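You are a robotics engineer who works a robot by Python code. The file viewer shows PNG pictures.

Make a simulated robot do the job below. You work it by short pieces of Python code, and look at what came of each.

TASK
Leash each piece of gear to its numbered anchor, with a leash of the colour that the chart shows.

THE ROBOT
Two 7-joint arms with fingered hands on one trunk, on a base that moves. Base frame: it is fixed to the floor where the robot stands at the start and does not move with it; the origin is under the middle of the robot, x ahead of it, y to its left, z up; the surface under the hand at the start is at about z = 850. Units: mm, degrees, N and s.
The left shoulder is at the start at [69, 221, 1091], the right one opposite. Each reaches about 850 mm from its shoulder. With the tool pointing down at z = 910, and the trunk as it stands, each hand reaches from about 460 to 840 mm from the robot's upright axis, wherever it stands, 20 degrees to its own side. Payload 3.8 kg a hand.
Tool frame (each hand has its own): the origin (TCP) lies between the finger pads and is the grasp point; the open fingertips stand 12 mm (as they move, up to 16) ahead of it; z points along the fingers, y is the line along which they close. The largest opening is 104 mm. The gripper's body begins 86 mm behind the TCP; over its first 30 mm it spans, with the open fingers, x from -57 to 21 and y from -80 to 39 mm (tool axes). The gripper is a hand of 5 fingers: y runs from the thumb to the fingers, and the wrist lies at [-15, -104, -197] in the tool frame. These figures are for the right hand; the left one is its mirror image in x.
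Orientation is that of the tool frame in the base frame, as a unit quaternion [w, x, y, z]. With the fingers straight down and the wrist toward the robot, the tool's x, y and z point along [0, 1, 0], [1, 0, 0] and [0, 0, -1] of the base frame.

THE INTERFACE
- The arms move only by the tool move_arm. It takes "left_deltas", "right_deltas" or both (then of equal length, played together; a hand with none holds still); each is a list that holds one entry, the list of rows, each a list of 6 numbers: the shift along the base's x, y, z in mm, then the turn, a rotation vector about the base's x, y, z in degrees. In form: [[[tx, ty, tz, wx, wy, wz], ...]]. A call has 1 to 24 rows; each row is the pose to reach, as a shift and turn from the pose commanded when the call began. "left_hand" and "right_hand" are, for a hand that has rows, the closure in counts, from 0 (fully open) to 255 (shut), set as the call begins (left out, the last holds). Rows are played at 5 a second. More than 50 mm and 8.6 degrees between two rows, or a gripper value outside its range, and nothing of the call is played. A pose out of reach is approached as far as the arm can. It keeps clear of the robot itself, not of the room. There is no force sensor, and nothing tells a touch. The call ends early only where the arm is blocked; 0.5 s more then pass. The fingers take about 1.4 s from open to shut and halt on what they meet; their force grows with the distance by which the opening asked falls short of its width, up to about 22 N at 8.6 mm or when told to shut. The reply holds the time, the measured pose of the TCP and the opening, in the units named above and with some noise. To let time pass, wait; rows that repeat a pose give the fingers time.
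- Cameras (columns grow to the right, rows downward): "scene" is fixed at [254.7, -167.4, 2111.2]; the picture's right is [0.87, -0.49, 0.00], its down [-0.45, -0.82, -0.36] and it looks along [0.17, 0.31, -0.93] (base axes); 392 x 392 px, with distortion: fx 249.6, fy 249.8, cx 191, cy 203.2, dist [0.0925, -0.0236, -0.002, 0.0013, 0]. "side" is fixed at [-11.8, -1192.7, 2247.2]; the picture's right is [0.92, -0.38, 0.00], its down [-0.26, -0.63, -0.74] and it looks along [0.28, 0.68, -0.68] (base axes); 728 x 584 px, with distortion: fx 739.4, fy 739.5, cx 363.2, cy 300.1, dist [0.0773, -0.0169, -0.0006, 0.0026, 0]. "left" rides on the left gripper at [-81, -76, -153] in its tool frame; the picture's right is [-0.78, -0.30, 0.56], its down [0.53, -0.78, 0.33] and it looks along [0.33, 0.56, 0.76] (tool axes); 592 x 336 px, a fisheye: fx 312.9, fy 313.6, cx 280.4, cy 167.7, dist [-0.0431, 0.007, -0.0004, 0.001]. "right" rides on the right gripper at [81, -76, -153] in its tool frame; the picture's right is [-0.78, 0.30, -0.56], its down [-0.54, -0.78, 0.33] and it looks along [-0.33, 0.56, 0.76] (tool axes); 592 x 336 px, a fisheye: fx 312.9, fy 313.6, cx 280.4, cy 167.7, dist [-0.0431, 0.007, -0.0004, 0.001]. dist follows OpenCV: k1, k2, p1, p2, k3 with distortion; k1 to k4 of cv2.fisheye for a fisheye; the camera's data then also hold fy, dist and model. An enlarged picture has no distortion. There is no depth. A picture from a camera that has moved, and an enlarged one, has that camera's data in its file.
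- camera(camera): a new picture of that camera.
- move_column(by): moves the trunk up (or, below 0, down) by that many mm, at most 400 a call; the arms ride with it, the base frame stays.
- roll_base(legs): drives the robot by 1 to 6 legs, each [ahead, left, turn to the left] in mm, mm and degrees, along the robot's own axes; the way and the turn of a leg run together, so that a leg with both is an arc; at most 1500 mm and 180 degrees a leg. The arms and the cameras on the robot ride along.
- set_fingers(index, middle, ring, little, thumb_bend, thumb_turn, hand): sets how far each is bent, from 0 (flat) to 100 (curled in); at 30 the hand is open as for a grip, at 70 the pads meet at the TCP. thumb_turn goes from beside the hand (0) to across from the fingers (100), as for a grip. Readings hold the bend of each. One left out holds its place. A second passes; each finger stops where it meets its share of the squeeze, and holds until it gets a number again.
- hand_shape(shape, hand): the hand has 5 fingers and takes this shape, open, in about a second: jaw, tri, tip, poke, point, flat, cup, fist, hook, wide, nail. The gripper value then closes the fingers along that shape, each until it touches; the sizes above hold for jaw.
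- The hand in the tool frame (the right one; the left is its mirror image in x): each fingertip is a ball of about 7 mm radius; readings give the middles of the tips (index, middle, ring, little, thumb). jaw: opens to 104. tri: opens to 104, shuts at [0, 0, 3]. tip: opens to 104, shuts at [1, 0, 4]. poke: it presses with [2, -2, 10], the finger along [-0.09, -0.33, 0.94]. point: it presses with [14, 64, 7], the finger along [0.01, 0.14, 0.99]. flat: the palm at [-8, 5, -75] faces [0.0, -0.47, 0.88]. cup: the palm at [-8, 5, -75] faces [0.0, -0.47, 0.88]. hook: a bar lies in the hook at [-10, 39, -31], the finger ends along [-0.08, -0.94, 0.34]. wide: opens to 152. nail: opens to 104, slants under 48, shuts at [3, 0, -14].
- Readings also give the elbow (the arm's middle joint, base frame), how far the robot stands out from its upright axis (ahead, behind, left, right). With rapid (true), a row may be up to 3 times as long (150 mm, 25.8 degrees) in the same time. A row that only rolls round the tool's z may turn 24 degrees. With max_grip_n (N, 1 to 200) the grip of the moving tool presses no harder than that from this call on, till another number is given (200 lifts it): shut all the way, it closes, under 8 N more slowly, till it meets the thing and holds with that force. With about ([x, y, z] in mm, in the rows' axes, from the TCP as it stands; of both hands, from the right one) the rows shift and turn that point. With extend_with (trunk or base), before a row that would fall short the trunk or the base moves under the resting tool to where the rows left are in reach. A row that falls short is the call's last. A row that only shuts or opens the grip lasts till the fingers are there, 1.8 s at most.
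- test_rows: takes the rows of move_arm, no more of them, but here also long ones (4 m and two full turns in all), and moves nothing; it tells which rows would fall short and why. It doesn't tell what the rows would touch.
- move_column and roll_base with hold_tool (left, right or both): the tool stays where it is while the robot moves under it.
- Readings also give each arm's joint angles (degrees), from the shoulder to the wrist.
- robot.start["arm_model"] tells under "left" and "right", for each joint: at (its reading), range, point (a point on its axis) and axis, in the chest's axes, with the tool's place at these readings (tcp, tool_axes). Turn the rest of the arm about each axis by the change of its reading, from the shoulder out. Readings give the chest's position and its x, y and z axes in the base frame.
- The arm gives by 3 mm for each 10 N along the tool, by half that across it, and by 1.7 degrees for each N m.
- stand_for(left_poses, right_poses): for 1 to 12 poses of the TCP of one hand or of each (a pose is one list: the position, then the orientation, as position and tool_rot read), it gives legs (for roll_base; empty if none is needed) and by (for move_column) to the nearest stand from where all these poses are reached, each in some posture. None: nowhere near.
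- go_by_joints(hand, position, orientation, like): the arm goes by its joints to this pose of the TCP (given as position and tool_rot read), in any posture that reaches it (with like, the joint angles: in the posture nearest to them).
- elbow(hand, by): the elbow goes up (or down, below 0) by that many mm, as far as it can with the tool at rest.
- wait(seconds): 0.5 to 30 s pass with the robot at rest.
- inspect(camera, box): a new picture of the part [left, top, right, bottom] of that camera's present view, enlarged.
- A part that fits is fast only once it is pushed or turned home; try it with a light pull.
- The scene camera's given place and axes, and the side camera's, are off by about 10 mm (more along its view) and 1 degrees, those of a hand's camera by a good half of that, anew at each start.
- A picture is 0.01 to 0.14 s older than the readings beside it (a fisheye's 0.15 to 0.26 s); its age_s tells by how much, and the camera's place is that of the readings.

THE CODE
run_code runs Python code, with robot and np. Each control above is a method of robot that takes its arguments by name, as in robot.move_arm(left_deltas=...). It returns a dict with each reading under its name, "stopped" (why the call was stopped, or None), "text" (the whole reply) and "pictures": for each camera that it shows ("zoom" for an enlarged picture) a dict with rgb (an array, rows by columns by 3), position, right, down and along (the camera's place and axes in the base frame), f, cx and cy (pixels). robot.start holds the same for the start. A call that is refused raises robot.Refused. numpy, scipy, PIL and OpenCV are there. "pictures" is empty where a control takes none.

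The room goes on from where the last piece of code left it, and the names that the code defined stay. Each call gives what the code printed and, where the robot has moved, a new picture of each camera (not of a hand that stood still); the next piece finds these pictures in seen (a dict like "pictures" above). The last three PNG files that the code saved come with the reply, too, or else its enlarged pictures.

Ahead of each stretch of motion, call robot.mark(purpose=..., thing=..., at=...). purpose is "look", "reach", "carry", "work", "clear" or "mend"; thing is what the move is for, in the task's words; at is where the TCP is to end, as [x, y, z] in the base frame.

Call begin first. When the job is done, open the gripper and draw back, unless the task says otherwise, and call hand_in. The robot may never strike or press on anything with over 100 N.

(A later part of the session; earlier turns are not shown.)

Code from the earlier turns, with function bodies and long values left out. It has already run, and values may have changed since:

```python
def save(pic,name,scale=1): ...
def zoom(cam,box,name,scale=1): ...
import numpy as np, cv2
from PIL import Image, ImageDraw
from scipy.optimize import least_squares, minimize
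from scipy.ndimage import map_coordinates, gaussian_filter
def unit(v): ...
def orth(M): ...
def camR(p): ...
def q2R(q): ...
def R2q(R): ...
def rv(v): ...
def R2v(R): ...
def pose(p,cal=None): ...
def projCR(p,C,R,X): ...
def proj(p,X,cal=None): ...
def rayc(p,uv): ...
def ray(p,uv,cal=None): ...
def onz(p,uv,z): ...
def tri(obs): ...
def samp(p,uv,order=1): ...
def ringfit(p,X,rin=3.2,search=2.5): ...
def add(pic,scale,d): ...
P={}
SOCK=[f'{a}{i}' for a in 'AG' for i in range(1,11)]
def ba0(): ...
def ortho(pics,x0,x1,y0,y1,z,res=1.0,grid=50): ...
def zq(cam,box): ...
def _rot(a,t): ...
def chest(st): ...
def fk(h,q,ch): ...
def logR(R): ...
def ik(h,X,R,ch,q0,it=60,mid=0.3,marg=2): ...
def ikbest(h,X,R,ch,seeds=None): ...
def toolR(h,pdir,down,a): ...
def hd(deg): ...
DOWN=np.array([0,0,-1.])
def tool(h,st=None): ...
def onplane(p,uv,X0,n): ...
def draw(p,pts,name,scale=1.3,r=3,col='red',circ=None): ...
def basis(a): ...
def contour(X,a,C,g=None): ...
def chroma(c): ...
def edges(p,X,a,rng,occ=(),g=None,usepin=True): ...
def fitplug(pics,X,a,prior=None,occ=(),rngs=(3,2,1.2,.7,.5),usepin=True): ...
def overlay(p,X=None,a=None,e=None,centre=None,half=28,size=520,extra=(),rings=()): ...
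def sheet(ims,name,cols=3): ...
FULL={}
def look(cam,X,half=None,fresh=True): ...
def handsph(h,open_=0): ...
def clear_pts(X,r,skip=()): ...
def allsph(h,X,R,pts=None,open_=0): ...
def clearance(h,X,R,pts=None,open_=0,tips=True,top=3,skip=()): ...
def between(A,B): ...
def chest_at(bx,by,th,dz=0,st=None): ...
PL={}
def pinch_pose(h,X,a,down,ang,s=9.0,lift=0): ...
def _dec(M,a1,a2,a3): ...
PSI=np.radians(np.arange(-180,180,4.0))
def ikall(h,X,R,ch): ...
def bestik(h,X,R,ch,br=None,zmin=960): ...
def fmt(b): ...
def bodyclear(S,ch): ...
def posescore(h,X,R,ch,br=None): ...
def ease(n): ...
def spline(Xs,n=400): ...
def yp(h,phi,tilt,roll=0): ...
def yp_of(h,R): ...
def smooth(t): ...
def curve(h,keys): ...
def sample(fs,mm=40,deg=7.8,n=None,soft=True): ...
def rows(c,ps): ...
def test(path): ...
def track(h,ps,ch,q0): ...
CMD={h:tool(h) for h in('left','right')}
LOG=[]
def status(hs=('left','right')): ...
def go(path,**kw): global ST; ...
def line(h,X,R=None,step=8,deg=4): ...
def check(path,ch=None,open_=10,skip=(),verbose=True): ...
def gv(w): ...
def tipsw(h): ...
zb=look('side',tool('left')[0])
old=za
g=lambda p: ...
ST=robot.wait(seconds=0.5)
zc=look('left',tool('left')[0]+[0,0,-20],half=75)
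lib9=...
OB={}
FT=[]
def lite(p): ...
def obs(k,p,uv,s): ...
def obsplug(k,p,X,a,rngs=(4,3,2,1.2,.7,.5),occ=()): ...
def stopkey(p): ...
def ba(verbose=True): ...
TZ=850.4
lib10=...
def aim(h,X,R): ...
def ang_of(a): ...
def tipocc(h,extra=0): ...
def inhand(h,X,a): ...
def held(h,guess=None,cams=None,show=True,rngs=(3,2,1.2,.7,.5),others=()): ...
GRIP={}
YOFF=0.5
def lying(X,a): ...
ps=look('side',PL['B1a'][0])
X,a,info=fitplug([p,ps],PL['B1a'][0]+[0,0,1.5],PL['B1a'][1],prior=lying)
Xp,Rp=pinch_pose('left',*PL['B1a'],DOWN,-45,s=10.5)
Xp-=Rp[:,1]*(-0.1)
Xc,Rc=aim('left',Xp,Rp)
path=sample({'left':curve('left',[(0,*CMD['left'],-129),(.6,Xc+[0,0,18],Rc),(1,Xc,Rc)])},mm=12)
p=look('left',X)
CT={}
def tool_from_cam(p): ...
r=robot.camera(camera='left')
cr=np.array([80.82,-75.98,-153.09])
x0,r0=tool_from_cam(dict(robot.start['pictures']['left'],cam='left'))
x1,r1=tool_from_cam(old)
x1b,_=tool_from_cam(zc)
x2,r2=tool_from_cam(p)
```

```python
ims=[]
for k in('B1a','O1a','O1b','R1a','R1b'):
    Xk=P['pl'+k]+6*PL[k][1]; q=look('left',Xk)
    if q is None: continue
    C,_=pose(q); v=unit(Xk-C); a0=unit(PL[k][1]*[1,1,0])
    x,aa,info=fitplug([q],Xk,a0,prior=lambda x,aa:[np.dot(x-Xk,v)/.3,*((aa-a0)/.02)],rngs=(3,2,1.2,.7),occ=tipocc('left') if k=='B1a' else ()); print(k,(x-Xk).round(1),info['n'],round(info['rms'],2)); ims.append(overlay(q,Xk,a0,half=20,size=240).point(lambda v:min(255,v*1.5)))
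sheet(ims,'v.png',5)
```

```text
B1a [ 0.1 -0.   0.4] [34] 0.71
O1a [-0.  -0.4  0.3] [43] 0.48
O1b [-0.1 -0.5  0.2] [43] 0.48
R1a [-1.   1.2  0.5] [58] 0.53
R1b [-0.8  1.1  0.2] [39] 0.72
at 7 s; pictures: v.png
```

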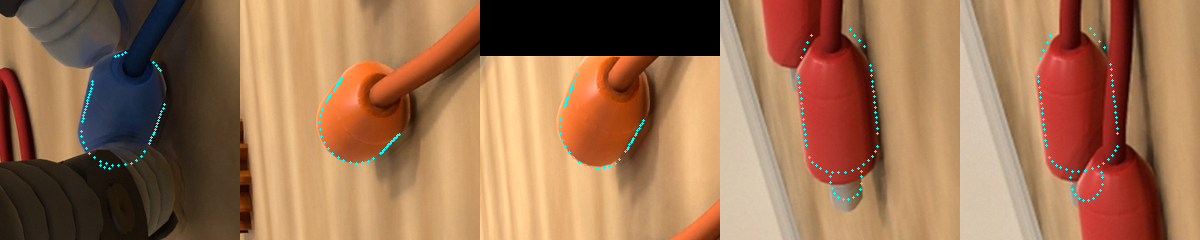

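```python
zs=look('side',tool('left')[0]+[-30,-20,60])
Xpl=onplane(zb,(np.array([722,190])-[600,0]+0)*0,[0,0,0],[0,0,1]) if False else None
# the name plate, about 100 mm behind the tips
def platept(x,r): return x+r@np.array([12,8,-115.])
for nm,(xa,ra),(xb,rb) in(('camera',(x1,r1),(x2,r2)),('reading',(np.array([426.3,604.5,904.1]),r1),(tool('left')[0],r2))):
    A=np.asarray(overlay(zb,centre=platept(xa,ra),half=25,size=250).convert('L'),'float32'); B=np.asarray(overlay(zs,centre=platept(xb,rb),half=25,size=250).convert('L'),'float32')
    w=cv2.createHanningWindow((250,250),cv2.CV_32F); print(nm,np.round(np.array(cv2.phaseCorrelate(A.copy(),B.copy(),w)[0])*.2,2))
sheet([Image.fromarray(A.astype('uint8')),Image.fromarray(B.astype('uint8'))],'v.png')
```

```text
camera [ 1.74 -0.01]
reading [ 0.58 -2.22]
at 7 s; pictures: v.png
```

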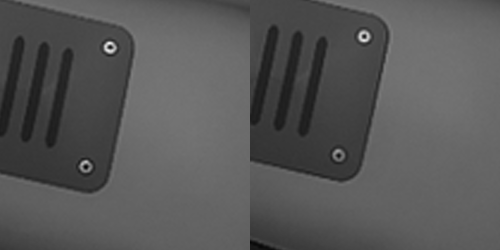

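```python
lib11=r'''
def toolr(h,st=None):
    st=st or ST; return np.array(st[h+'_position'],float),q2R(st[h+'_tool_rot'])
def refresh(h):
    FULL[h]=dict(robot.camera(camera=h)['pictures'][h],cam=h); return FULL[h]
def toolc(h,fresh=True):
    return tool_from_cam(refresh(h) if fresh else FULL[h])
def tool(h,st=None):
    return toolr(h,st) if st is not None else toolc(h)
def status(hs=('left','right')):
    for h in hs:
        X,R=toolr(h); x,r=toolc(h)
        print(h,'cmd',CMD[h][0].round(1),'read off',(X-CMD[h][0]).round(1),R2v(R@CMD[h][1].T).round(1),'cam off',(x-CMD[h][0]).round(1),R2v(r@CMD[h][1].T).round(1),'w',ST[h+'_grip_width'],'q',np.round(ST[h+'_joint angles']).astype(int).tolist(),'elbow',np.round(ST[h+'_elbow']).astype(int).tolist())
def bright(im,g=1.5): return im.point(lambda v:min(255,int(255*(v/255)**(1/g))))
'''
open('lib11.py','w').write(lib11); exec(lib11)
lib9=lib9.replace('[.15,.15,.15,.04,.04,.04]','[1.,1.,1.,.2,.2,.2]'); exec(lib9[lib9.index('def lite'):])
x,aa=inhand('left',*PL['B1a']); print('plug in the hand before closing',x.round(1),aa.round(2),(x-10.5*aa).round(1))
GRIP['left']=(x,aa)
robot.mark(purpose='reach',thing='blue leash',at=CMD['left'][0].round().tolist())
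go({'left':[CMD['left']]},left_hand=255); status(['left']); print(ST['left_fingertips'][::4],ST['time'])
robot.mark(purpose='carry',thing='blue leash',at=(CMD['left'][0]+[0,0,40]).round().tolist())
go({'left':line('left',CMD['left'][0]+[0,0,40],step=10)}); status(['left']); print(ST['left_fingertips'][::4])
X,a,pics,info=held('left')
zs=look('side',X)
sheet([bright(overlay(pics[0],X,a,info['E'][0],half=25,size=560,extra=[(t,7) for t in tipsw('left')])),overlay(zs,X,a,half=110,size=560)],'v.png')
```

```text
plug in the hand before closing [ 5.3  1.9 11.6] [0.7  0.   0.71] [-2.   1.9  4.1]
["left joints allow a turn about the tool's z of: [260.0, -90.0]"]
left cmd [414.7 606.5 858. ] read off [1.1 0.  3. ] [ 0.  -0.4  0.1] cam off [0.2 1.8 1.9] [ 0.1 -0.4 -0.1] w 5.6 q [-5, 32, 55, 110, 64, -71, -86] elbow [14, 400, 862]
[[-0.8, 11.8, 4.8], [-0.5, -10.6, 3.5]] 7.5
["left joints allow a turn about the tool's z of: [160.0, -100.0]"]
left cmd [414.7 606.5 898. ] read off [-0.6  1.4 -0.4] [-0.2  0.1  0.1] cam off [-0.6  3.3 -1.1] [-0.2  0.   0. ] w 3.2 q [-4, 36, 57, 111, 65, -75, -82] elbow [24, 413, 875]
[[-0.9, 6.2, 2.9], [-0.7, -7.8, 2.6]]
left holds: face [14.24  0.23 14.78] s 18.9 off the tips [-1.8  0.5  3.4] angle -62.9 skew 1.8 | n [11] rms 0.79 sd [1.03 0.52 0.26 0.41 0.28] bias [-0.]
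at 11 s; pictures: scene, left, side, v.png
```

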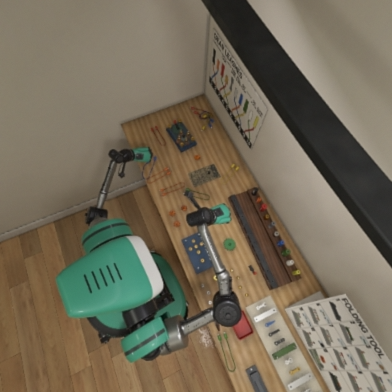

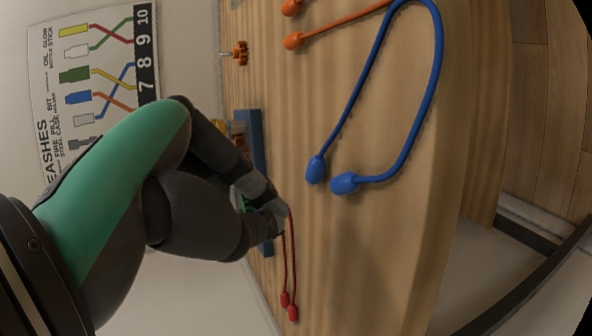

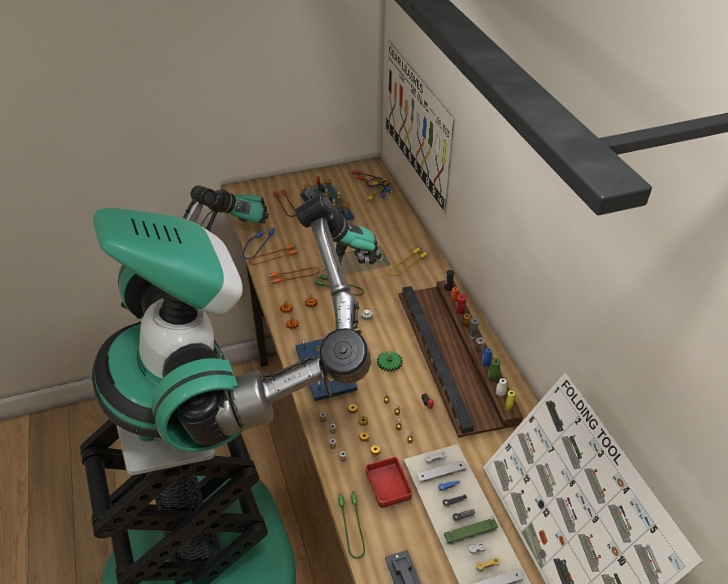

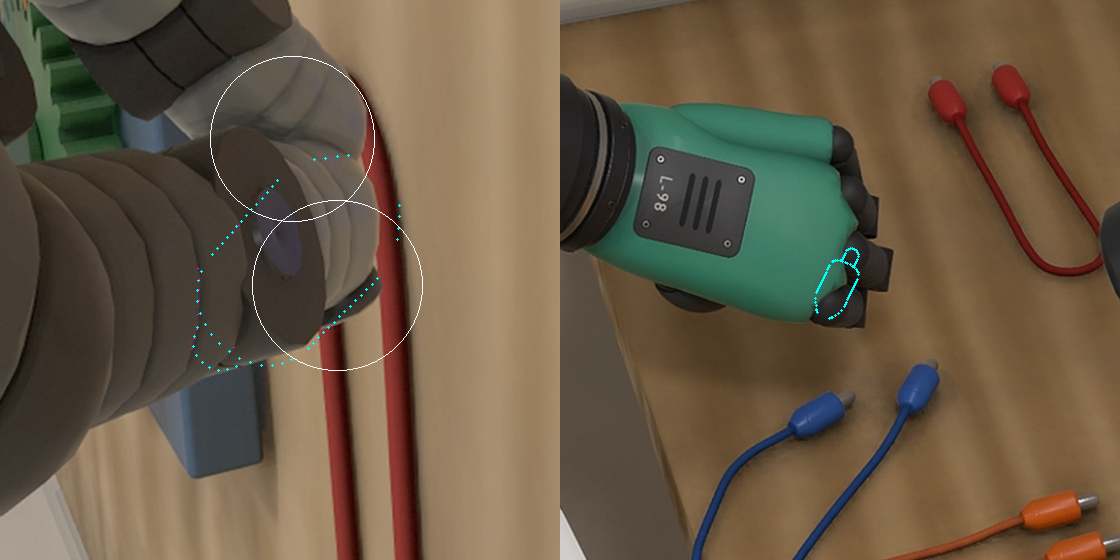

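```python
zs=look('side',[425,605,856]); ortho([zs],370,470,555,655,TZ+6,.2,10).save('o.png')
for k,xy,hh in(('B1a',[421,604],15),('B1b',[447,603],50)):
    X=np.r_[xy,TZ+6]; pics=[zs,look('scene',X)][:1]
    X,a,info=fitplug(pics,X,hd(hh),prior=lying,rngs=(6,5,4,3,2,1.2,.7)); PL[k]=(X,unit(a*[1,1,0])); print(k,X.round(1),ang_of(a),info['n'],round(info['rms'],2))
p=look('left',PL['B1a'][0])
sheet([ortho([zs],370,470,555,655,TZ+6,.2,10),overlay(zs,*PL['B1a'],half=45,size=500),bright(overlay(p,*PL['B1a'],half=40,size=500))],'o.png')
```

```text
B1a [424.  586.7 856.4] -32.2 [8] 0.4
B1b [448.5 598.8 856.4] 52.8 [60] 0.33
at 11 s; pictures: o.png
```

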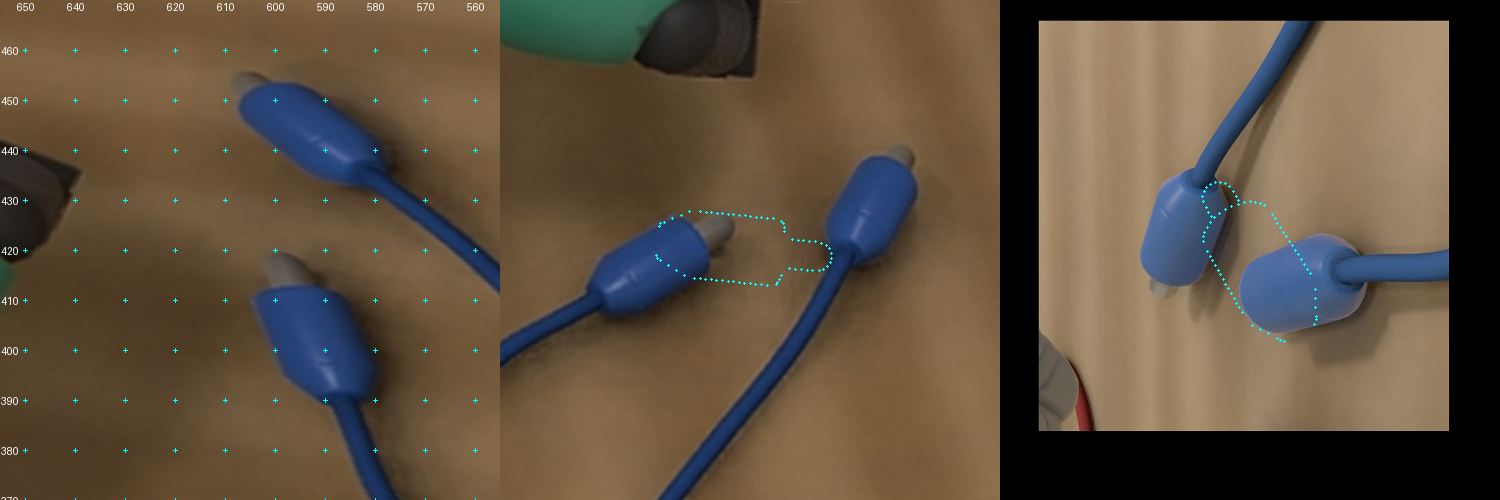

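```python
lib12=r'''
HUE=dict(blue=(218,22),green=(108,30),yellow=(52,9),red=(357,10),orange=(19,7))
def mask(p,col):
    hsv=cv2.cvtColor((np.asarray(p['rgb'],'float32')/255),cv2.COLOR_RGB2HSV); h0,w=HUE[col]; dh=np.abs((hsv[...,0]-h0+180)%360-180)
    s0=dict(blue=.3,green=.3,yellow=.62,red=.55,orange=.68)[col]
    return np.clip(1.5-dh/w,0,1)*np.clip((hsv[...,1]-s0)/.12+.5,0,1)*(hsv[...,2]>.05)
def findlying(p,col,X0,rad=14,heads=None,z=None):
    M=gaussian_filter(mask(p,col),.7); C,R=pose(p); best=(-9,); z=z or TZ+6
    g=np.arange(-rad,rad+.1,1.); G=np.stack(np.meshgrid(g,g,[0]),-1).reshape(-1,3)+[X0[0],X0[1],z]
    for hh in (heads if heads is not None else range(0,360,8)):
        a=hd(hh); pts,out,kind=contour(np.array([X0[0],X0[1],z]),a,C); k=kind==0; d=pts[k]-[X0[0],X0[1],z]; o=out[k]; v=unit(C-G.mean(0)); o=o-np.outer(o@v,v); o/=np.linalg.norm(o,axis=1)[:,None]
        Q=np.vstack([d-1.2*o,d+1.2*o,[-26*a,-29*a,9*a]]); w=np.r_[np.ones(len(d))/len(d),-np.ones(len(d))/len(d),.08,.08,-.16]
        uv=projCR(p,C,R,G[:,None]+Q[None]); s=map_coordinates(M,[uv[...,1],uv[...,0]],order=1)@w; i=s.argmax()
        if s[i]>best[0]: best=(s[i],G[i],a)
    return best[1],best[2],round(float(best[0]),2)
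def lying(X,a): return [(X[2]-TZ-6)/.3,a[2]/.03]
def seeplug(p,X,a,occ=(),rngs=(4,3,2,1.2,.7)):
    """where a plug known to be at X,a shows in picture p: a landmark"""
    C,_=pose(p); v=unit(X-C)
    x,aa,info=fitplug([p],X,a,prior=lambda x,aa:[np.dot(x-X,v)/.3,*((aa-a)/.02)],rngs=rngs,occ=occ)
    return (X-6*a,p,proj(p,x-6*aa),.3),info
def locate(h,marks,verbose=True):
    """best guess of the tool's true pose from the camera's place, the reading and landmarks (point, picture, pixel, sigma mm)"""
    xc,rc=toolc(h); xr,rr=toolr(h); C0,R0=pose(FULL[h])
    def f(v):
        dR=rv(v[3:]); x=xc+v[:3]; C=x+dR@(C0-xc); R=dR@R0; r=[*(v[:3]/1.1),*(v[3:]/.2),*((x-xr)/1.2),*(R2v(dR@rc@rr.T)/.25)]
        for X,p,uv,s in marks:
            d=R@rayc(p,uv); e=(X-C)-d*np.dot(X-C,d); e=e/s; r+=list(e/np.sqrt(np.sqrt(1+e@e/9)))
        return np.array(r)
    s=least_squares(f,np.zeros(6)); v=s.x; x=xc+v[:3]; R=rv(v[3:])@rc
    if verbose: print(h,'located: off command',(x-CMD[h][0]).round(1),R2v(R@CMD[h][1].T).round(2),'| camera place moved by',v.round(2),'| marks',len(marks),np.round([np.linalg.norm(s.fun[12+3*i:15+3*i])*m[3] for i,m in enumerate(marks)],2))
    return x,R
def aimfrom(h,now,X,R): return np.array(X)-(now[0]-CMD[h][0]),(now[1]@CMD[h][1].T).T@R
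'''
open('lib12.py','w').write(lib12); exec(lib12)
X,a,s=findlying(zs,'blue',[412,596]); X,a,info=fitplug([zs],X,a,prior=lying); PL['B1a']=(X,unit(a*[1,1,0])); print(X.round(1),ang_of(a),s,info['n'],info['rms'])
marks=[]
for k in('B1a','B1b'):
    m,info=seeplug(look('left',PL[k][0]),*PL[k]); print(info['n'],info['rms']); marks.append(m)
now=locate('left',marks)
Xp,Rp=pinch_pose('left',*PL['B1b'],DOWN,-45,s=10); Xp[2]=TZ+6.3-(Rp@[0,0,3.6])[2]
Xc,Rc=aimfrom('left',now,Xp,Rp)
robot.mark(purpose='mend',thing='blue leash',at=Xp.round().tolist())
path=sample({'left':curve('left',[(0,*CMD['left'],-129),(.65,Xc+[0,0,20],Rc),(1,Xc,Rc)])},mm=8)
go(path,left_hand=gv(17)); status(['left']); print(ST['left_fingertips'][::4])
p=look('left',PL['B1b'][0]); X,a=PL['B1b']
X,a,info=fitplug([p],X,a,prior=lambda x,aa:[np.dot(x-X,unit(X-pose(p)[0]))/.5,*((aa-a)/.03)],occ=tipocc('left')); x,aa=inhand('left',X,a); GRIP['left']=(x,aa); print(x.round(1),(x-10*aa).round(1),info['n'],info['rms'])
sheet([bright(overlay(p,X,a,half=28,size=560,extra=[(t,7) for t in tipsw('left')]))],'v.png')
```

```text
[409.9 595.2 856.4] 25.4 1.15 [72] 0.2861030001433235
[50] 0.6657084007518401
[57] 0.5863868875730789
left located: off command [-1.6  3.9 -1.9] [-0.14  0.11  0.04] | camera place moved by [-0.95  0.59 -0.45  0.03  0.07  0.03] | marks 2 [0.18 0.09]
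["left joints allow a turn about the tool's z of: [240.0, -80.0]"]
left cmd [442.6 585.1 861.1] read off [ 0.6 -0.2 -1.1] [-0.1 -0.  -0. ] cam off [-0.3  1.5 -0.7] [ 0.1 -0.2 -0.1] w 14.3 q [-4, 33, 49, 112, 58, -67, -77] elbow [25, 401, 866]
[[0.2, 14.4, 4.6], [0.2, -15.5, 2.2]]
[ 5.6  1.3 11.3] [-1.4  1.2  4.2] [40] 0.5831221903394295
at 13 s; pictures: scene, left, side, v.png
```

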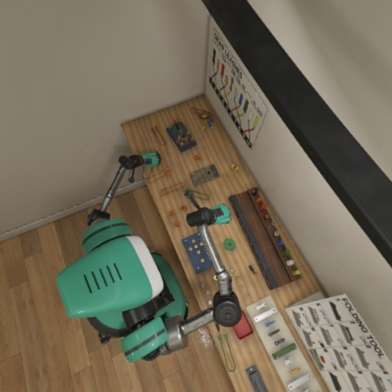

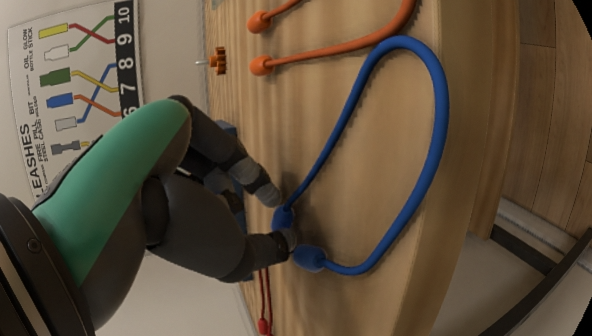

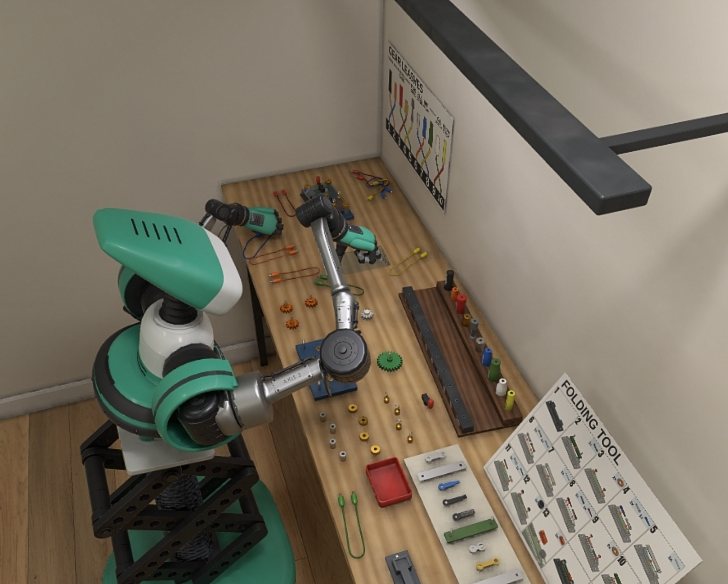

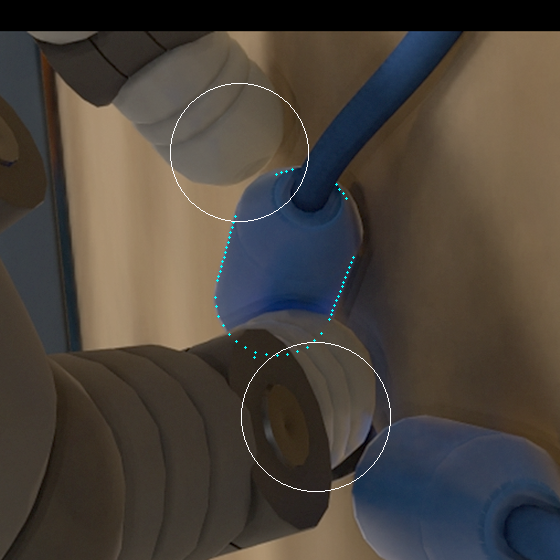

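```python
TIPS=[('pick2',p,np.array(ST['left_fingertips']))]
go({'left':[CMD['left']]},left_hand=255,max_grip_n=6); print(ST['left_grip_width'],ST['left_fingertips'][::4],ST['time'])
def snap(h,half=26,size=420):
    T,R=toolc(h); p=look(h,T+R@[0,0,4]); return p,bright(overlay(p,centre=T+R@[0,0,4],half=half,size=size))
p1,i1=snap('left')
robot.mark(purpose='carry',thing='blue leash',at=(CMD['left'][0]+[0,0,12]).round().tolist())
go({'left':line('left',CMD['left'][0]+[0,0,12],step=6)}); print(ST['left_grip_width'],ST['left_fingertips'][::4],ST['time'])
p2,i2=snap('left')
ST=robot.wait(seconds=2); print(ST['left_grip_width'],ST['left_fingertips'][::4],ST['time'])
p3,i3=snap('left')
sheet([i1,i2,i3],'v.png')
```

```text
["left joints allow a turn about the tool's z of: [240.0, -80.0]"]
2.4 [[-0.5, 11.9, 4.4], [0.5, -11.2, 3.8]] 13.9
["left joints allow a turn about the tool's z of: [230.0, -80.0]"]
10.4 [[-1.3, 12.1, 3.4], [-0.1, -10.9, 2.4]] 14.8
10.5 [[-1.3, 12.1, 3.4], [-0.1, -10.9, 2.4]] 16.8
at 17 s; pictures: scene, left, side, v.png
```

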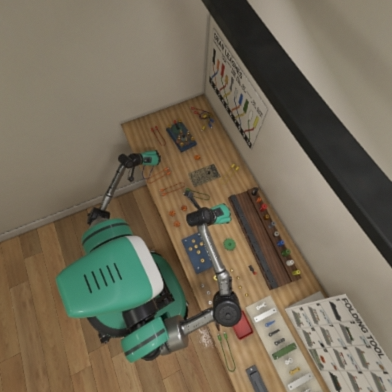

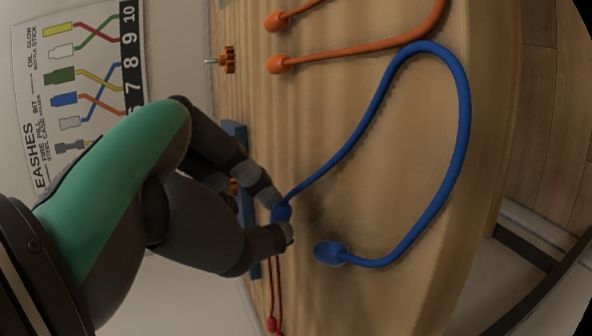

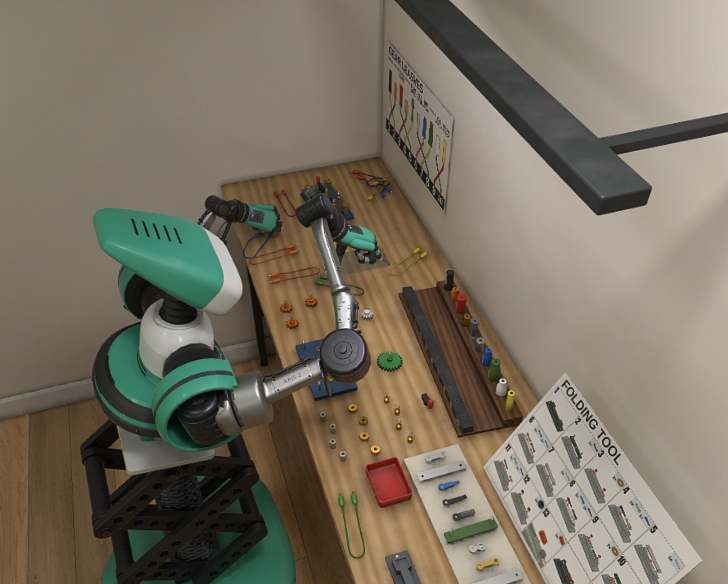

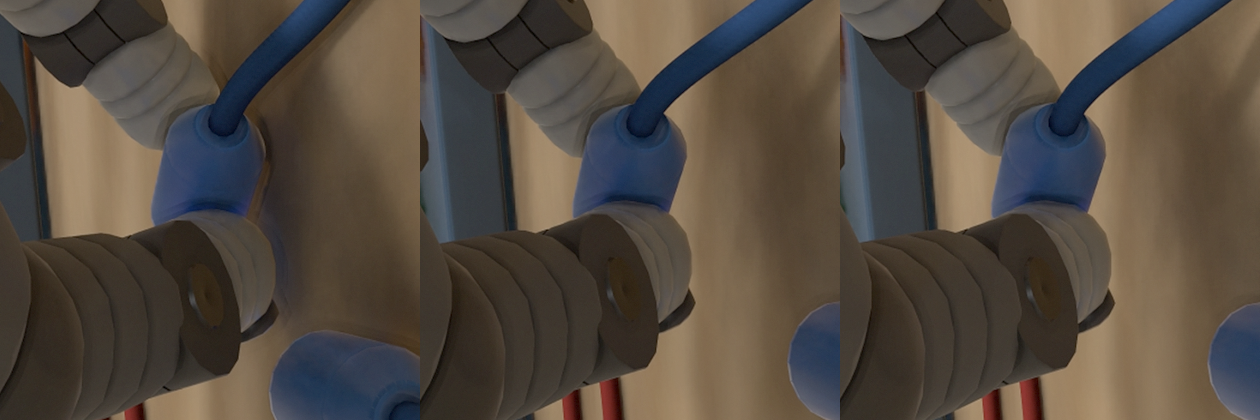

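```python
print(cv2.phaseCorrelate(np.asarray(i2.convert('L'),'float32')[90:220,150:280].copy(),np.asarray(i3.convert('L'),'float32')[90:220,150:280].copy()))
X0=CMD['left'][0]
fl=curve('left',[(0,*CMD['left'],-129),(.2,X0+[-8,-8,120],CMD['left'][1]),(.45,X0+[-10,-25,290],(-112,-15)),(.7,[490,400,1200],(-85,22)),(1,[560,190,1200],(-55,45))])
fr=curve('right',[(0,*CMD['right'],90),(.5,[510,-40,1060],(140,-25)),(1,[520,-40,985],(190,-62))])
path=sample({'left':fl,'right':fr}); check(path)
t=track('right',path['right'],chest(ST),ST['right_joint angles']); print(t[1][::3].round(0))
```

```text
((0.14720804457640213, 0.23134715716250298), 0.9941921009121282)
left 21 rows; cost 182 margin 20 at 7 end q [-10, 120, 54, 112, 91, -59, 103] clear ((43.8, 'table', 'thumbIP'), 0) body 153
right 21 rows; cost 10899 margin 7 at 14 end q [129, 60, -118, 132, 40, -20, -9] clear ((96.4, 'sp1', 'cam'), 20) body 99
between arms ((238.7, 'thumbtip', 'litMCP'), 20)
robot: every row is in reach
[[ 124.   17.  -78.   94. -103.   97. -109.]
 [ 135.   29.  -93.  103.  -93.   80. -129.]
 [ 140.   34. -101.  109.  -92.   70. -144.]
 [ 149.   36. -113.  115.  -91.   57. -156.]
 [ 161.   33. -128.  120.  -91.   39. -163.]
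 [ 162.   36. -134.  127. -110.   28. -164.]
 [ 136.   55. -119.  132.   49.  -28.   -3.]]
at 17 s; pictures: scene, side
```

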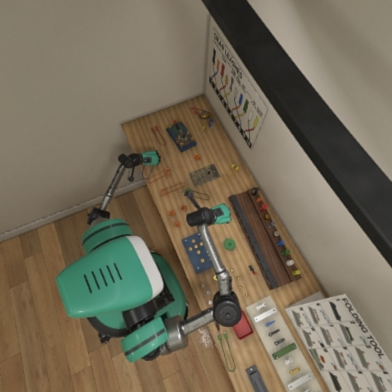

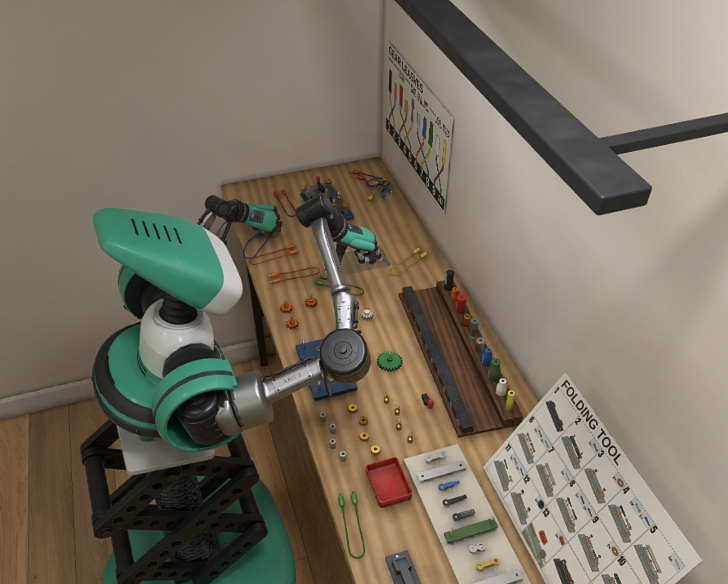

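```python
def show(h,X,R,ch,br,step=6):
    s=ikall(h,X,R,ch)
    for i in range(0,len(PSI),step):
        if s['M'][br,i]>5: print('  ',round(np.degrees(PSI[i])),s['Q'][br,i].round(0),round(s['M'][br,i]),s['E'][i].round(0))
print('ready'); show('right',[590,-30,1010],yp('right',200,-62),chest(ST),1,4)
print('G2 from (70,90)'); show('right',P['G2']+[0,0,10],yp('right',175,-62),chest_at(70,90,-4),1,4)
print('A1 from (70,90)'); show('left',P['A1']+[0,0,10],yp('left',-45,45),chest_at(70,90,-4),1,4)
```

```text
ready
   -100 [ 119.   53. -106.  111.  115.  -17.  -89.] 33 [ 260. -438. 1143.]
   -84 [ 96.  54. -79. 111.  97. -29. -80.] 33 [ 264. -440. 1077.]
   -68 [ 76.  49. -55. 111.  86. -42. -80.] 33 [ 267. -424. 1013.]
   -52 [ 62.  39. -37. 111.  78. -54. -82.] 33 [ 267. -391.  956.]
   -36 [ 53.  27. -25. 111.  70. -66. -86.] 33 [ 266. -343.  911.]
   -20 [ 48.  14. -15. 111.  61. -77. -92.] 33 [ 262. -285.  880.]
   -4 [ 46.   1.  -6. 111.  52. -88. -99.] 24 [ 257. -221.  866.]
   12 [  45.  -13.    2.  111.   42.  -97. -107.] 10 [ 251. -155.  871.]
G2 from (70,90)
   -132 [ 124.   13. -133.   80.   -6.  -12.   60.] 14 [ 397. -202. 1181.]
   -116 [ 115.   20. -118.   80.   25.  -13.   15.] 29 [ 399. -230. 1141.]
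   -100 [ 104.   24. -103.   80.   41.  -19.  -15.] 44 [ 398. -245. 1095.]
   -84 [ 92.  24. -86.  80.  46. -26. -33.] 47 [ 393. -248. 1046.]
   -68 [ 81.  22. -70.  80.  45. -32. -47.] 45 [ 385. -238.  999.]
   -52 [ 71.  17. -54.  80.  42. -39. -59.] 40 [ 374. -216.  957.]
   -36 [ 62.  10. -41.  80.  38. -45. -70.] 33 [ 362. -183.  924.]
   -20 [ 56.   1. -28.  80.  32. -51. -81.] 24 [ 349. -142.  901.]
   -4 [ 52.  -9. -17.  80.  26. -56. -92.] 14 [336. -96. 891.]
A1 from (70,90)
   -4 [ 28.  -8. -13. 114. -20. -78.  72.] 15 [262. 249. 823.]
   12 [ 32.   5. -21. 114. -12. -81.  85.] 28 [285. 312. 828.]
   28 [ 39.  18. -30. 114.  -4. -83.  97.] 30 [311. 370. 851.]
   44 [ 47.  29. -41. 114.   4. -83. 110.] 30 [336. 419. 890.]
   60 [ 60.  39. -56. 114.  12. -82. 123.] 30 [360. 455. 942.]
   76 [ 77.  45. -75. 114.  20. -78. 135.] 30 [ 379.  475. 1003.]
   92 [ 97.  46. -97. 114.  26. -73. 147.] 25 [ 393.  477. 1069.]
   108 [ 116.   41. -117.  114.   32.  -67.  159.] 13 [ 401.  462. 1135.]
at 17 s; pictures: none, as the robot has not moved
```

```python
def joints_to(h,X,R,like):
    global ST
    ST=robot.go_by_joints(hand=h,position=[float(v) for v in X],orientation=R2q(R),like=[float(v) for v in like]); LOG.append(ST['text']); CMD[h]=(np.array(X,float),R)
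    if ST['stopped']: print('STOPPED',ST['stopped']); CMD[h]=toolr(h)
robot.mark(purpose='reach',thing='blue leash',at=[580,-30,1010])
joints_to('right',[580,-30,1010],yp('right',205,-62),[90,52,-72,113,95,-33,-80]); status(['right'])
fl=curve('left',[(0,*CMD['left'],-129),(.2,X0+[-8,-8,120],CMD['left'][1]),(.45,X0+[-10,-25,290],(-112,-15)),(.7,[500,400,1205],(-85,22)),(1,[580,170,1205],(-55,45))])
path=sample({'left':fl},mm=34); check(path)
robot.mark(purpose='carry',thing='blue leash',at=[580,170,1205])
go(path); status(); print(ST['time'])
zs=look('side',[590,150,1090],half=95); save(zs,'v.png',1.4)
```

```text
right cmd [ 580.  -30. 1010.] read off [ 0.4  1.  -0.2] [ 0.1 -0.1  0.2] cam off [ 1.   0.4 -0.2] [0.2 0.  0.4] w 103.8 q [84, 53, -66, 110, 102, -37, -92] elbow [262, -437, 1044]
left 24 rows; cost 199 margin 20 at 8 end q [-19, 124, 62, 107, 89, -60, 104] clear ((40.8, 'table', 'thumbIP'), 0) body 159
between arms ((203.4, 'thumbtip', 'litPIP'), 23)
robot: every row is in reach
["left joints allow a turn about the tool's z of: [50.0, -80.0]"]
left cmd [ 580.  170. 1205.] read off [-2.1  1.  -0.9] [-0.1 -0.2 -0. ] cam off [-0.9  1.8 -1.6] [ 0.1 -0.1  0. ] w 8.1 q [-2, 133, 39, 108, 100, -47, 103] elbow [139, 422, 1294]
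right cmd [ 580.  -30. 1010.] read off [ 0.3  0.6 -0.3] [ 0.1 -0.2  0.3] cam off [ 0.9  1.  -1.5] [ 0.2 -0.   0.3] w 103.8 q [84, 53, -66, 110, 102, -37, -92] elbow [263, -438, 1043]
27.0
at 28 s; pictures: scene, right, left, side, v.png
```

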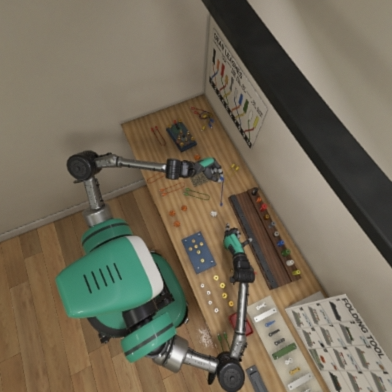

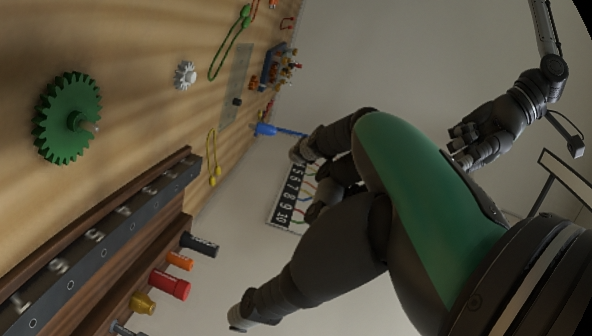

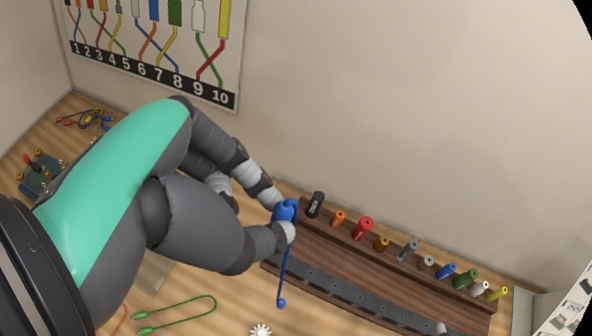

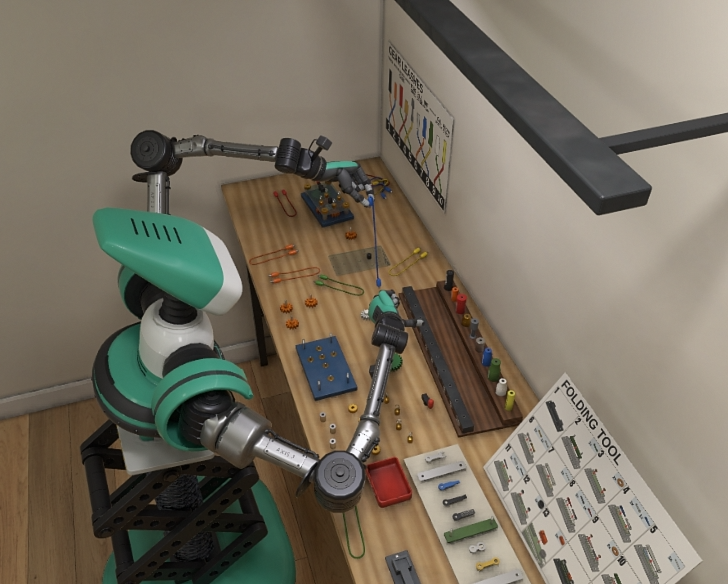

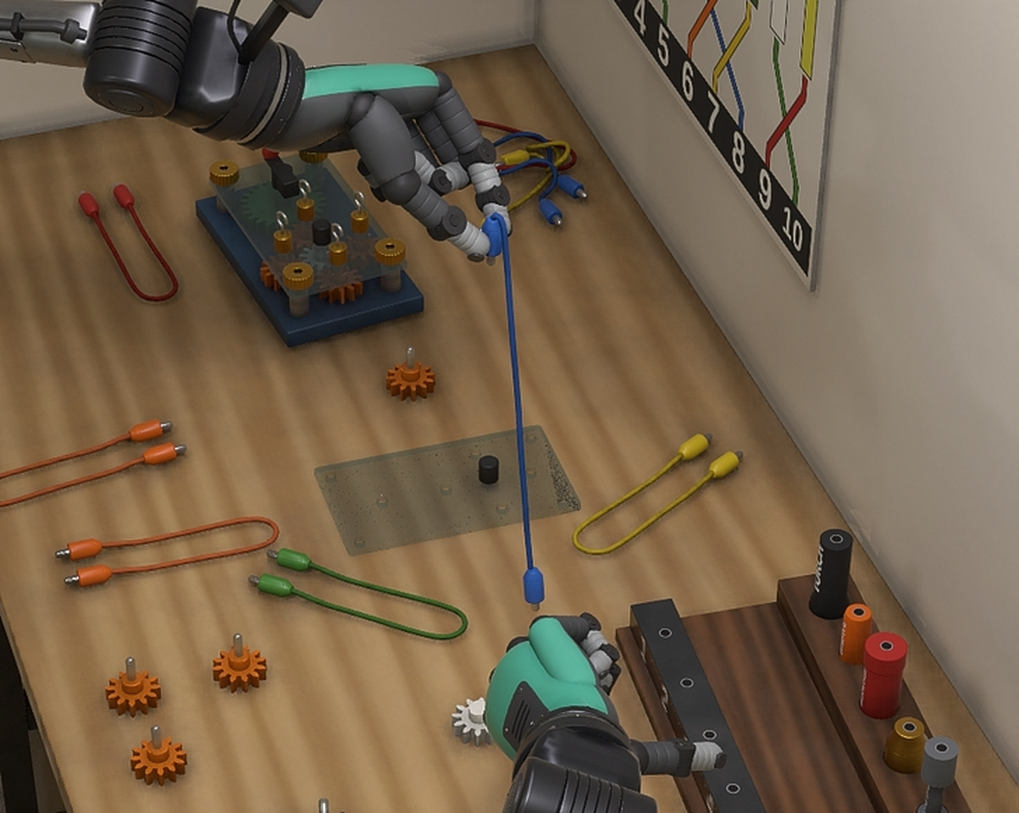

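```python
lib13=r'''
def seerings(cam,keys,search=3.0,minscore=4.0,add=False,occ=(),verbose=False):
    """socket rings as that camera shows them now: landmarks"""
    refresh(cam); marks=[]; pics=[]; C,R=pose(FULL[cam]); info=[]
    for k in keys:
        X=P[k]; d=unit(X-C); u,v=proj(FULL[cam],X); H,W=FULL[cam]['rgb'].shape[:2]
        if d@R[:,2]<.35 or not(8<u<W-8 and 8<v<H-8) or -d[2]<.12: continue
        if any(np.linalg.norm((c-C)-d*np.dot(c-C,d))<r+3 and 0<np.dot(c-C,d)<np.linalg.norm(X-C) for c,r in occ): continue
        p=None
        for q in pics:
            uu=proj(q,X); m=9*q['f']/((X-C)@R[:,2])+4
            if m<uu[0]<q['rgb'].shape[1]-m and m<uu[1]<q['rgb'].shape[0]-m: p=q
        if p is None: p=look(cam,X,fresh=False); pics.append(p)
        uv,r,s=ringfit(p,X,rin=3.1,search=search); e=onz(p,uv,X[2])-X; good=s>minscore and 2.6<r<3.6
        info.append(f"{k}{'' if good else '?'}({e[0]:.1f},{e[1]:.1f}|r{r:.1f} s{s:.0f})")
        if good:
            px=np.linalg.norm(X-C)/p['f']; marks.append((X,p,uv,.12+.3*px,k))
            if add: obs(k,p,uv,.3+.06/px)
    if verbose: print(cam,' '.join(info))
    return marks
def handocc(h):
    n,c,r=handsph(h,max(0,ST[h+'_grip_width']-12)); X,R=toolr(h)
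    return [(X+R@cc,rr) for k,cc,rr in zip(n,c,r) if k not in('cam','bracket','wrist','flange')]
def findhang(col,X0,cams,rad=25,a=DOWN):
    """coarse place of a hanging plug (front face), from its colour in several cameras"""
    pics=[p for p in (look(c,X0-8*a) for c in cams) if p is not None]; g=np.arange(-rad,rad+.1,1.25); G=np.stack(np.meshgrid(g,g,g),-1).reshape(-1,3)+X0; S=0
    for p in pics:
        M=gaussian_filter(mask(p,col),.7); C,R=pose(p); pts,out,kind=contour(X0,a,C); k=np.where(kind==0)[0][::2]; d=pts[k]-X0; o=out[k]; v=unit(C-X0); o=o-np.outer(o@v,v); o/=np.linalg.norm(o,axis=1)[:,None]
        Q=np.vstack([d-1.4*o,d+1.4*o]); w=np.r_[np.ones(len(d)),-np.ones(len(d))]/len(d)
        uv=projCR(p,C,R,G[:,None]+Q[None]); S=S+map_coordinates(M,[uv[...,1],uv[...,0]],order=1)@w
    i=S.argmax(); return G[i],pics,round(float(S[i]/len(pics)),2)
'''
open('lib13.py','w').write(lib13); exec(lib13)
lib12=lib12.replace('for X,p,uv,s in marks:','for X,p,uv,s,*_ in marks:'); exec(lib12)
ml=seerings('left',SOCK,add=True,verbose=True,occ=handocc('left')); mr=seerings('right',SOCK,add=True,verbose=True,occ=handocc('right'),search=5)
Xg,e=tri([(zs,np.array((534,597))/1.4),(dict(seen['right'],cam='right') if False else FULL['right'],(256,130))]); print(Xg,e)
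Xh,pics,s=findhang('blue',Xg,['side','scene','right','left'],rad=15); print(Xh,s)
Xh,ah,info=fitplug(pics,Xh,DOWN); print(Xh.round(1),ah.round(3),info['n'],info['rms'])
ims=[overlay(p,Xh,ah,half=25,size=330) for p in pics]
T,R=toolc('left'); Xg=T+R@GRIP['left'][0]; ag=R@GRIP['left'][1]
pics2=[look(c,Xg) for c in('side','scene','left')]
ims+=[bright(overlay(p,Xg,ag,half=30,size=330,extra=[(t,7) for t in tipsw('left')])) for p in pics2]
sheet(ims,'v.png',4)
```

```text
left A2?(3.0,-0.2|r0.4 s8) A3?(2.5,-2.7|r3.0 s3) A4?(3.1,-2.5|r3.3 s3) A5?(2.7,-2.3|r3.2 s3) A6?(2.1,-2.2|r3.2 s3) A7?(-2.9,-0.4|r2.7 s3) G1(0.8,3.6|r3.2 s17) G2(0.8,3.7|r3.2 s17) G3?(-2.5,-2.0|r3.1 s2) G4?(1.7,-2.7|r3.1 s3) G5?(1.0,2.6|r3.1 s2) G6?(0.1,3.7|r3.7 s6) G7?(1.2,2.8|r3.1 s2) G8?(2.2,-2.7|r3.4 s4) G9(0.5,5.0|r3.4 s16) G10(0.4,5.0|r3.2 s15)
right A1(-2.8,-0.1|r3.1 s15) A2(-3.0,-0.3|r3.2 s17) A3(-3.5,-0.6|r3.2 s17) A4(-4.1,-0.6|r3.2 s17) A5(-4.3,-0.2|r3.2 s18) A6(-4.4,0.3|r3.2 s19) A7(-4.6,1.0|r3.2 s19) G1(0.4,-4.4|r2.7 s5) G2(-5.2,-1.3|r3.2 s11) G3?(-0.8,2.8|r3.1 s3) G4?(-0.7,-4.3|r3.0 s3)
[598.99840805 132.47575567 953.7673489 ] [0.5251712639536397, 0.525171263953748]
[585.24840805 144.97575567 962.5173489 ] 0.44
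[586.3 147.3 960.5] [ 0.01   0.019 -1.   ] [52, 14, 6, 14] 0.4715314296052403
at 30 s; pictures: v.png
```

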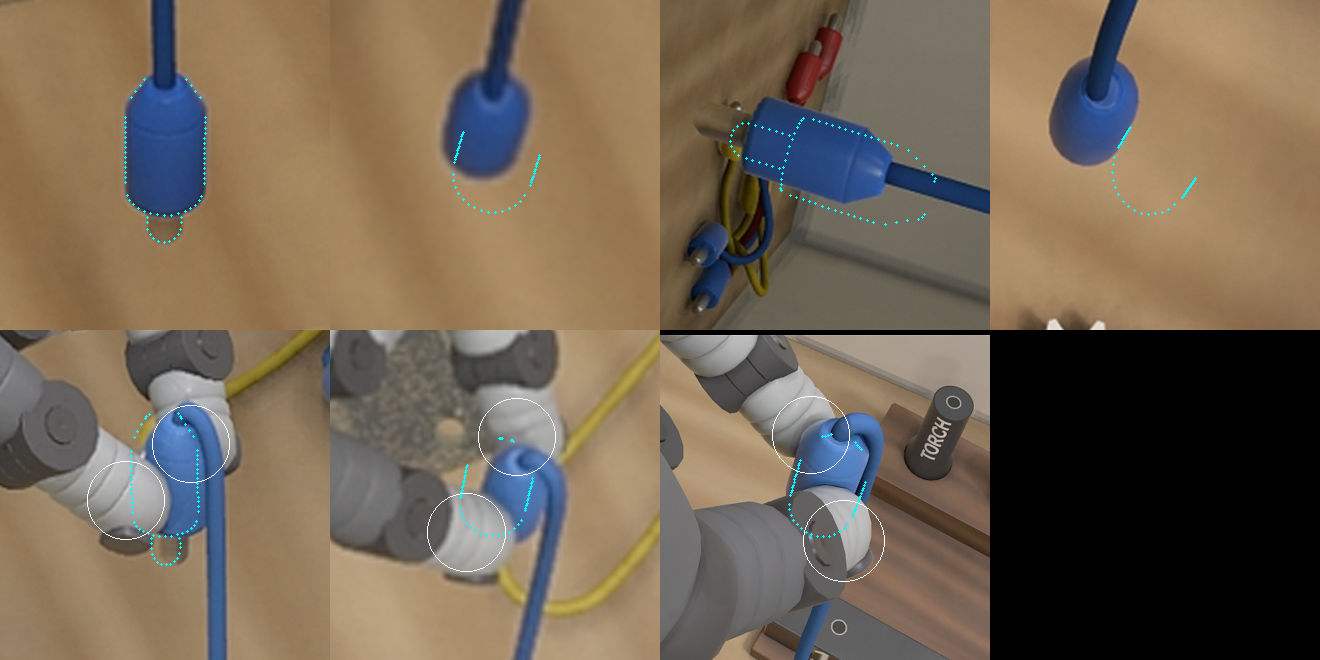

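```python
def addtips(p,tips,shifts,s=.7):
    T,R=tool_from_cam(p); C,Rc=pose(p)
    for t,sh in zip(tips,shifts):
        if sh is None: continue
        X=T+R@t; sc=p['f']/((X-C)@Rc[:,2]); FT.append((lite(p),X,proj(p,X)+np.array(sh)*sc,s*sc))
addtips(TIPS[0][1],TIPS[0][2][[0,4]],[(-1.5,-3.3),(-1.4,-2.3)])
addtips(pics2[2],np.array(ST['left_fingertips'])[[0,4]],[None,(-2.3,-1.8)])
for k in SOCK: OB[k]=[o for o in OB[k] if not(o[0]['cam'] in('left','right') and abs(o[0]['position'][2]-1264)>3)]
lib13=lib13.replace('minscore=4.0','minscore=8.0'); exec(lib13)
ml=seerings('left',SOCK,add=True,verbose=True,occ=handocc('left'),search=6); mr=seerings('right',SOCK,add=True,verbose=True,occ=handocc('right'),search=6)
ba()
T,R=toolc('right'); t=tipsw('right')
sheet([bright(overlay(look('right',q),centre=q,half=18,size=360,extra=[(q,7)])) for q in t],'v.png')
```

```text
left A2(1.2,3.7|r3.2 s18) A3(1.1,3.9|r3.2 s18) A4(1.1,4.3|r3.2 s17) A5(1.1,4.5|r3.2 s18) A6(1.0,4.7|r3.2 s18) A7(1.0,4.8|r3.1 s18) G1(0.8,3.6|r3.2 s18) G2(0.8,3.7|r3.2 s18) G3(0.8,4.0|r3.2 s17) G4(0.8,4.2|r3.2 s17) G5(0.7,4.3|r3.2 s18) G6(0.7,4.3|r3.2 s16) G7(0.6,5.0|r3.2 s16) G8(0.5,4.5|r3.1 s16) G9(0.5,5.0|r3.4 s17) G10(0.4,5.0|r3.2 s15)
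right A1(-2.8,-0.1|r3.1 s15) A2(-3.0,-0.3|r3.2 s16) A3(-3.5,-0.6|r3.2 s17) A4(-4.0,-0.6|r3.2 s18) A5(-4.3,-0.2|r3.2 s19) A6(-4.4,0.3|r3.2 s19) A7(-4.6,1.0|r3.2 s20) G1?(-0.4,-6.3|r3.0 s5) G2(-5.2,-1.3|r3.2 s10) G3?(-2.3,4.0|r3.1 s3) G4(-6.5,-1.0|r3.1 s13)
scene [ 2.59 -0.87 -5.58 -0.12 -0.05  0.  ] +- [3.16 2.87 2.61 0.12 0.14 0.12]
side [ 2.98  0.17 10.17 -0.07  0.24  0.29] +- [2.79 1.88 3.92 0.05 0.08 0.11]
left [ 4.19  5.28  1.14 -0.14 -0.4  -0.24] +- [0.59 0.59 1.56 0.14 0.15 0.14]
right [ 2.91  0.59 -2.43  0.29 -0.01  0.23] +- [1.27 0.99 1.34 0.16 0.15 0.15]
rms 0.25 worst [('G7', 'side', [0.9, 0.8]), ('G7', 'side', [-0.7, -0.9]), ('G6', 'side', [-0.6, -0.6])] lying z 855.08 A1 [694.92 144.22 879.54] A10 [ 626.5  -283.32  879.54] stops [0.69 0.38 0.78 0.1  0.09 0.09]
at 30 s; pictures: v.png
```

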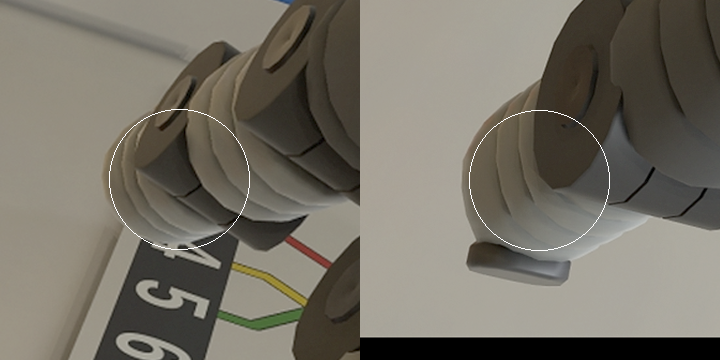

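```python
TZ=849.3
lib14=r'''
def fixed(p,now):
    """picture p of a hand camera, moved to the located pose of its tool"""
    xc,rc=tool_from_cam(p); dR=now[1]@rc.T; q=dict(p); q.pop('fix',None); C,_=pose(q); q['fix']=np.r_[now[0]+dR@(C-xc)-C,R2v(dR)]; return q
def where(h,verbose=True,add=False,keys=None,search=3.5):
    o='left' if h=='right' else 'right'
    m=seerings(h,keys or [k for k in SOCK if k not in FILLED],search=search,occ=handocc(h)+handocc(o),add=add)
    return locate(h,m,verbose)
FILLED=set()
def hanging(col,Xg,nows,rad=16,cams=('side','scene')):
    X,pics,s=findhang(col,Xg,list(cams)+list(nows),rad=rad)
    pics=[fixed(p,nows[p['cam']]) if p['cam'] in nows else p for p in pics]
    occ=handocc('left')+handocc('right')
    X,a,info=fitplug(pics,X,DOWN,occ=occ); print('hanging',X.round(1),a.round(3),'score',s,[p['cam'] for p in pics],info['n'],round(info['rms'],2),info['sd'])
    return X,a,pics
'''
open('lib14.py','w').write(lib14); exec(lib14)
nows={h:where(h) for h in('left','right')}
Xh,ah,pics=hanging('blue',np.array([588,148,957.]),nows)
sheet([overlay(p,Xh,ah,half=22,size=250) for p in pics],'v.png',4)
```

```text
left located: off command [-1.2  1.8 -1.2] [ 0.1  -0.18  0.08] | camera place moved by [-0.45 -0.09  0.37 -0.   -0.05  0.08] | marks 16 [0.05 0.02 0.05 0.07 0.11 0.04 0.03 0.19 0.06 0.08 0.1  0.06 0.04 0.03
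 0.01 0.03]
right located: off command [ 0.7  1.2 -1. ] [ 0.12 -0.    0.36] | camera place moved by [-0.16 -0.05  0.4  -0.04  0.01  0.04] | marks 10 [0.06 0.07 0.02 0.07 0.04 0.02 0.05 0.11 0.07 0.05]
hanging [589.2 155.7 951.4] [ 0.001  0.001 -1.   ] score 0.95 ['side', 'scene', 'left', 'right'] [46, 43, 35, 66] 0.53 [0.03 0.05 0.04 0.05 0.11]
at 30 s; pictures: v.png
```

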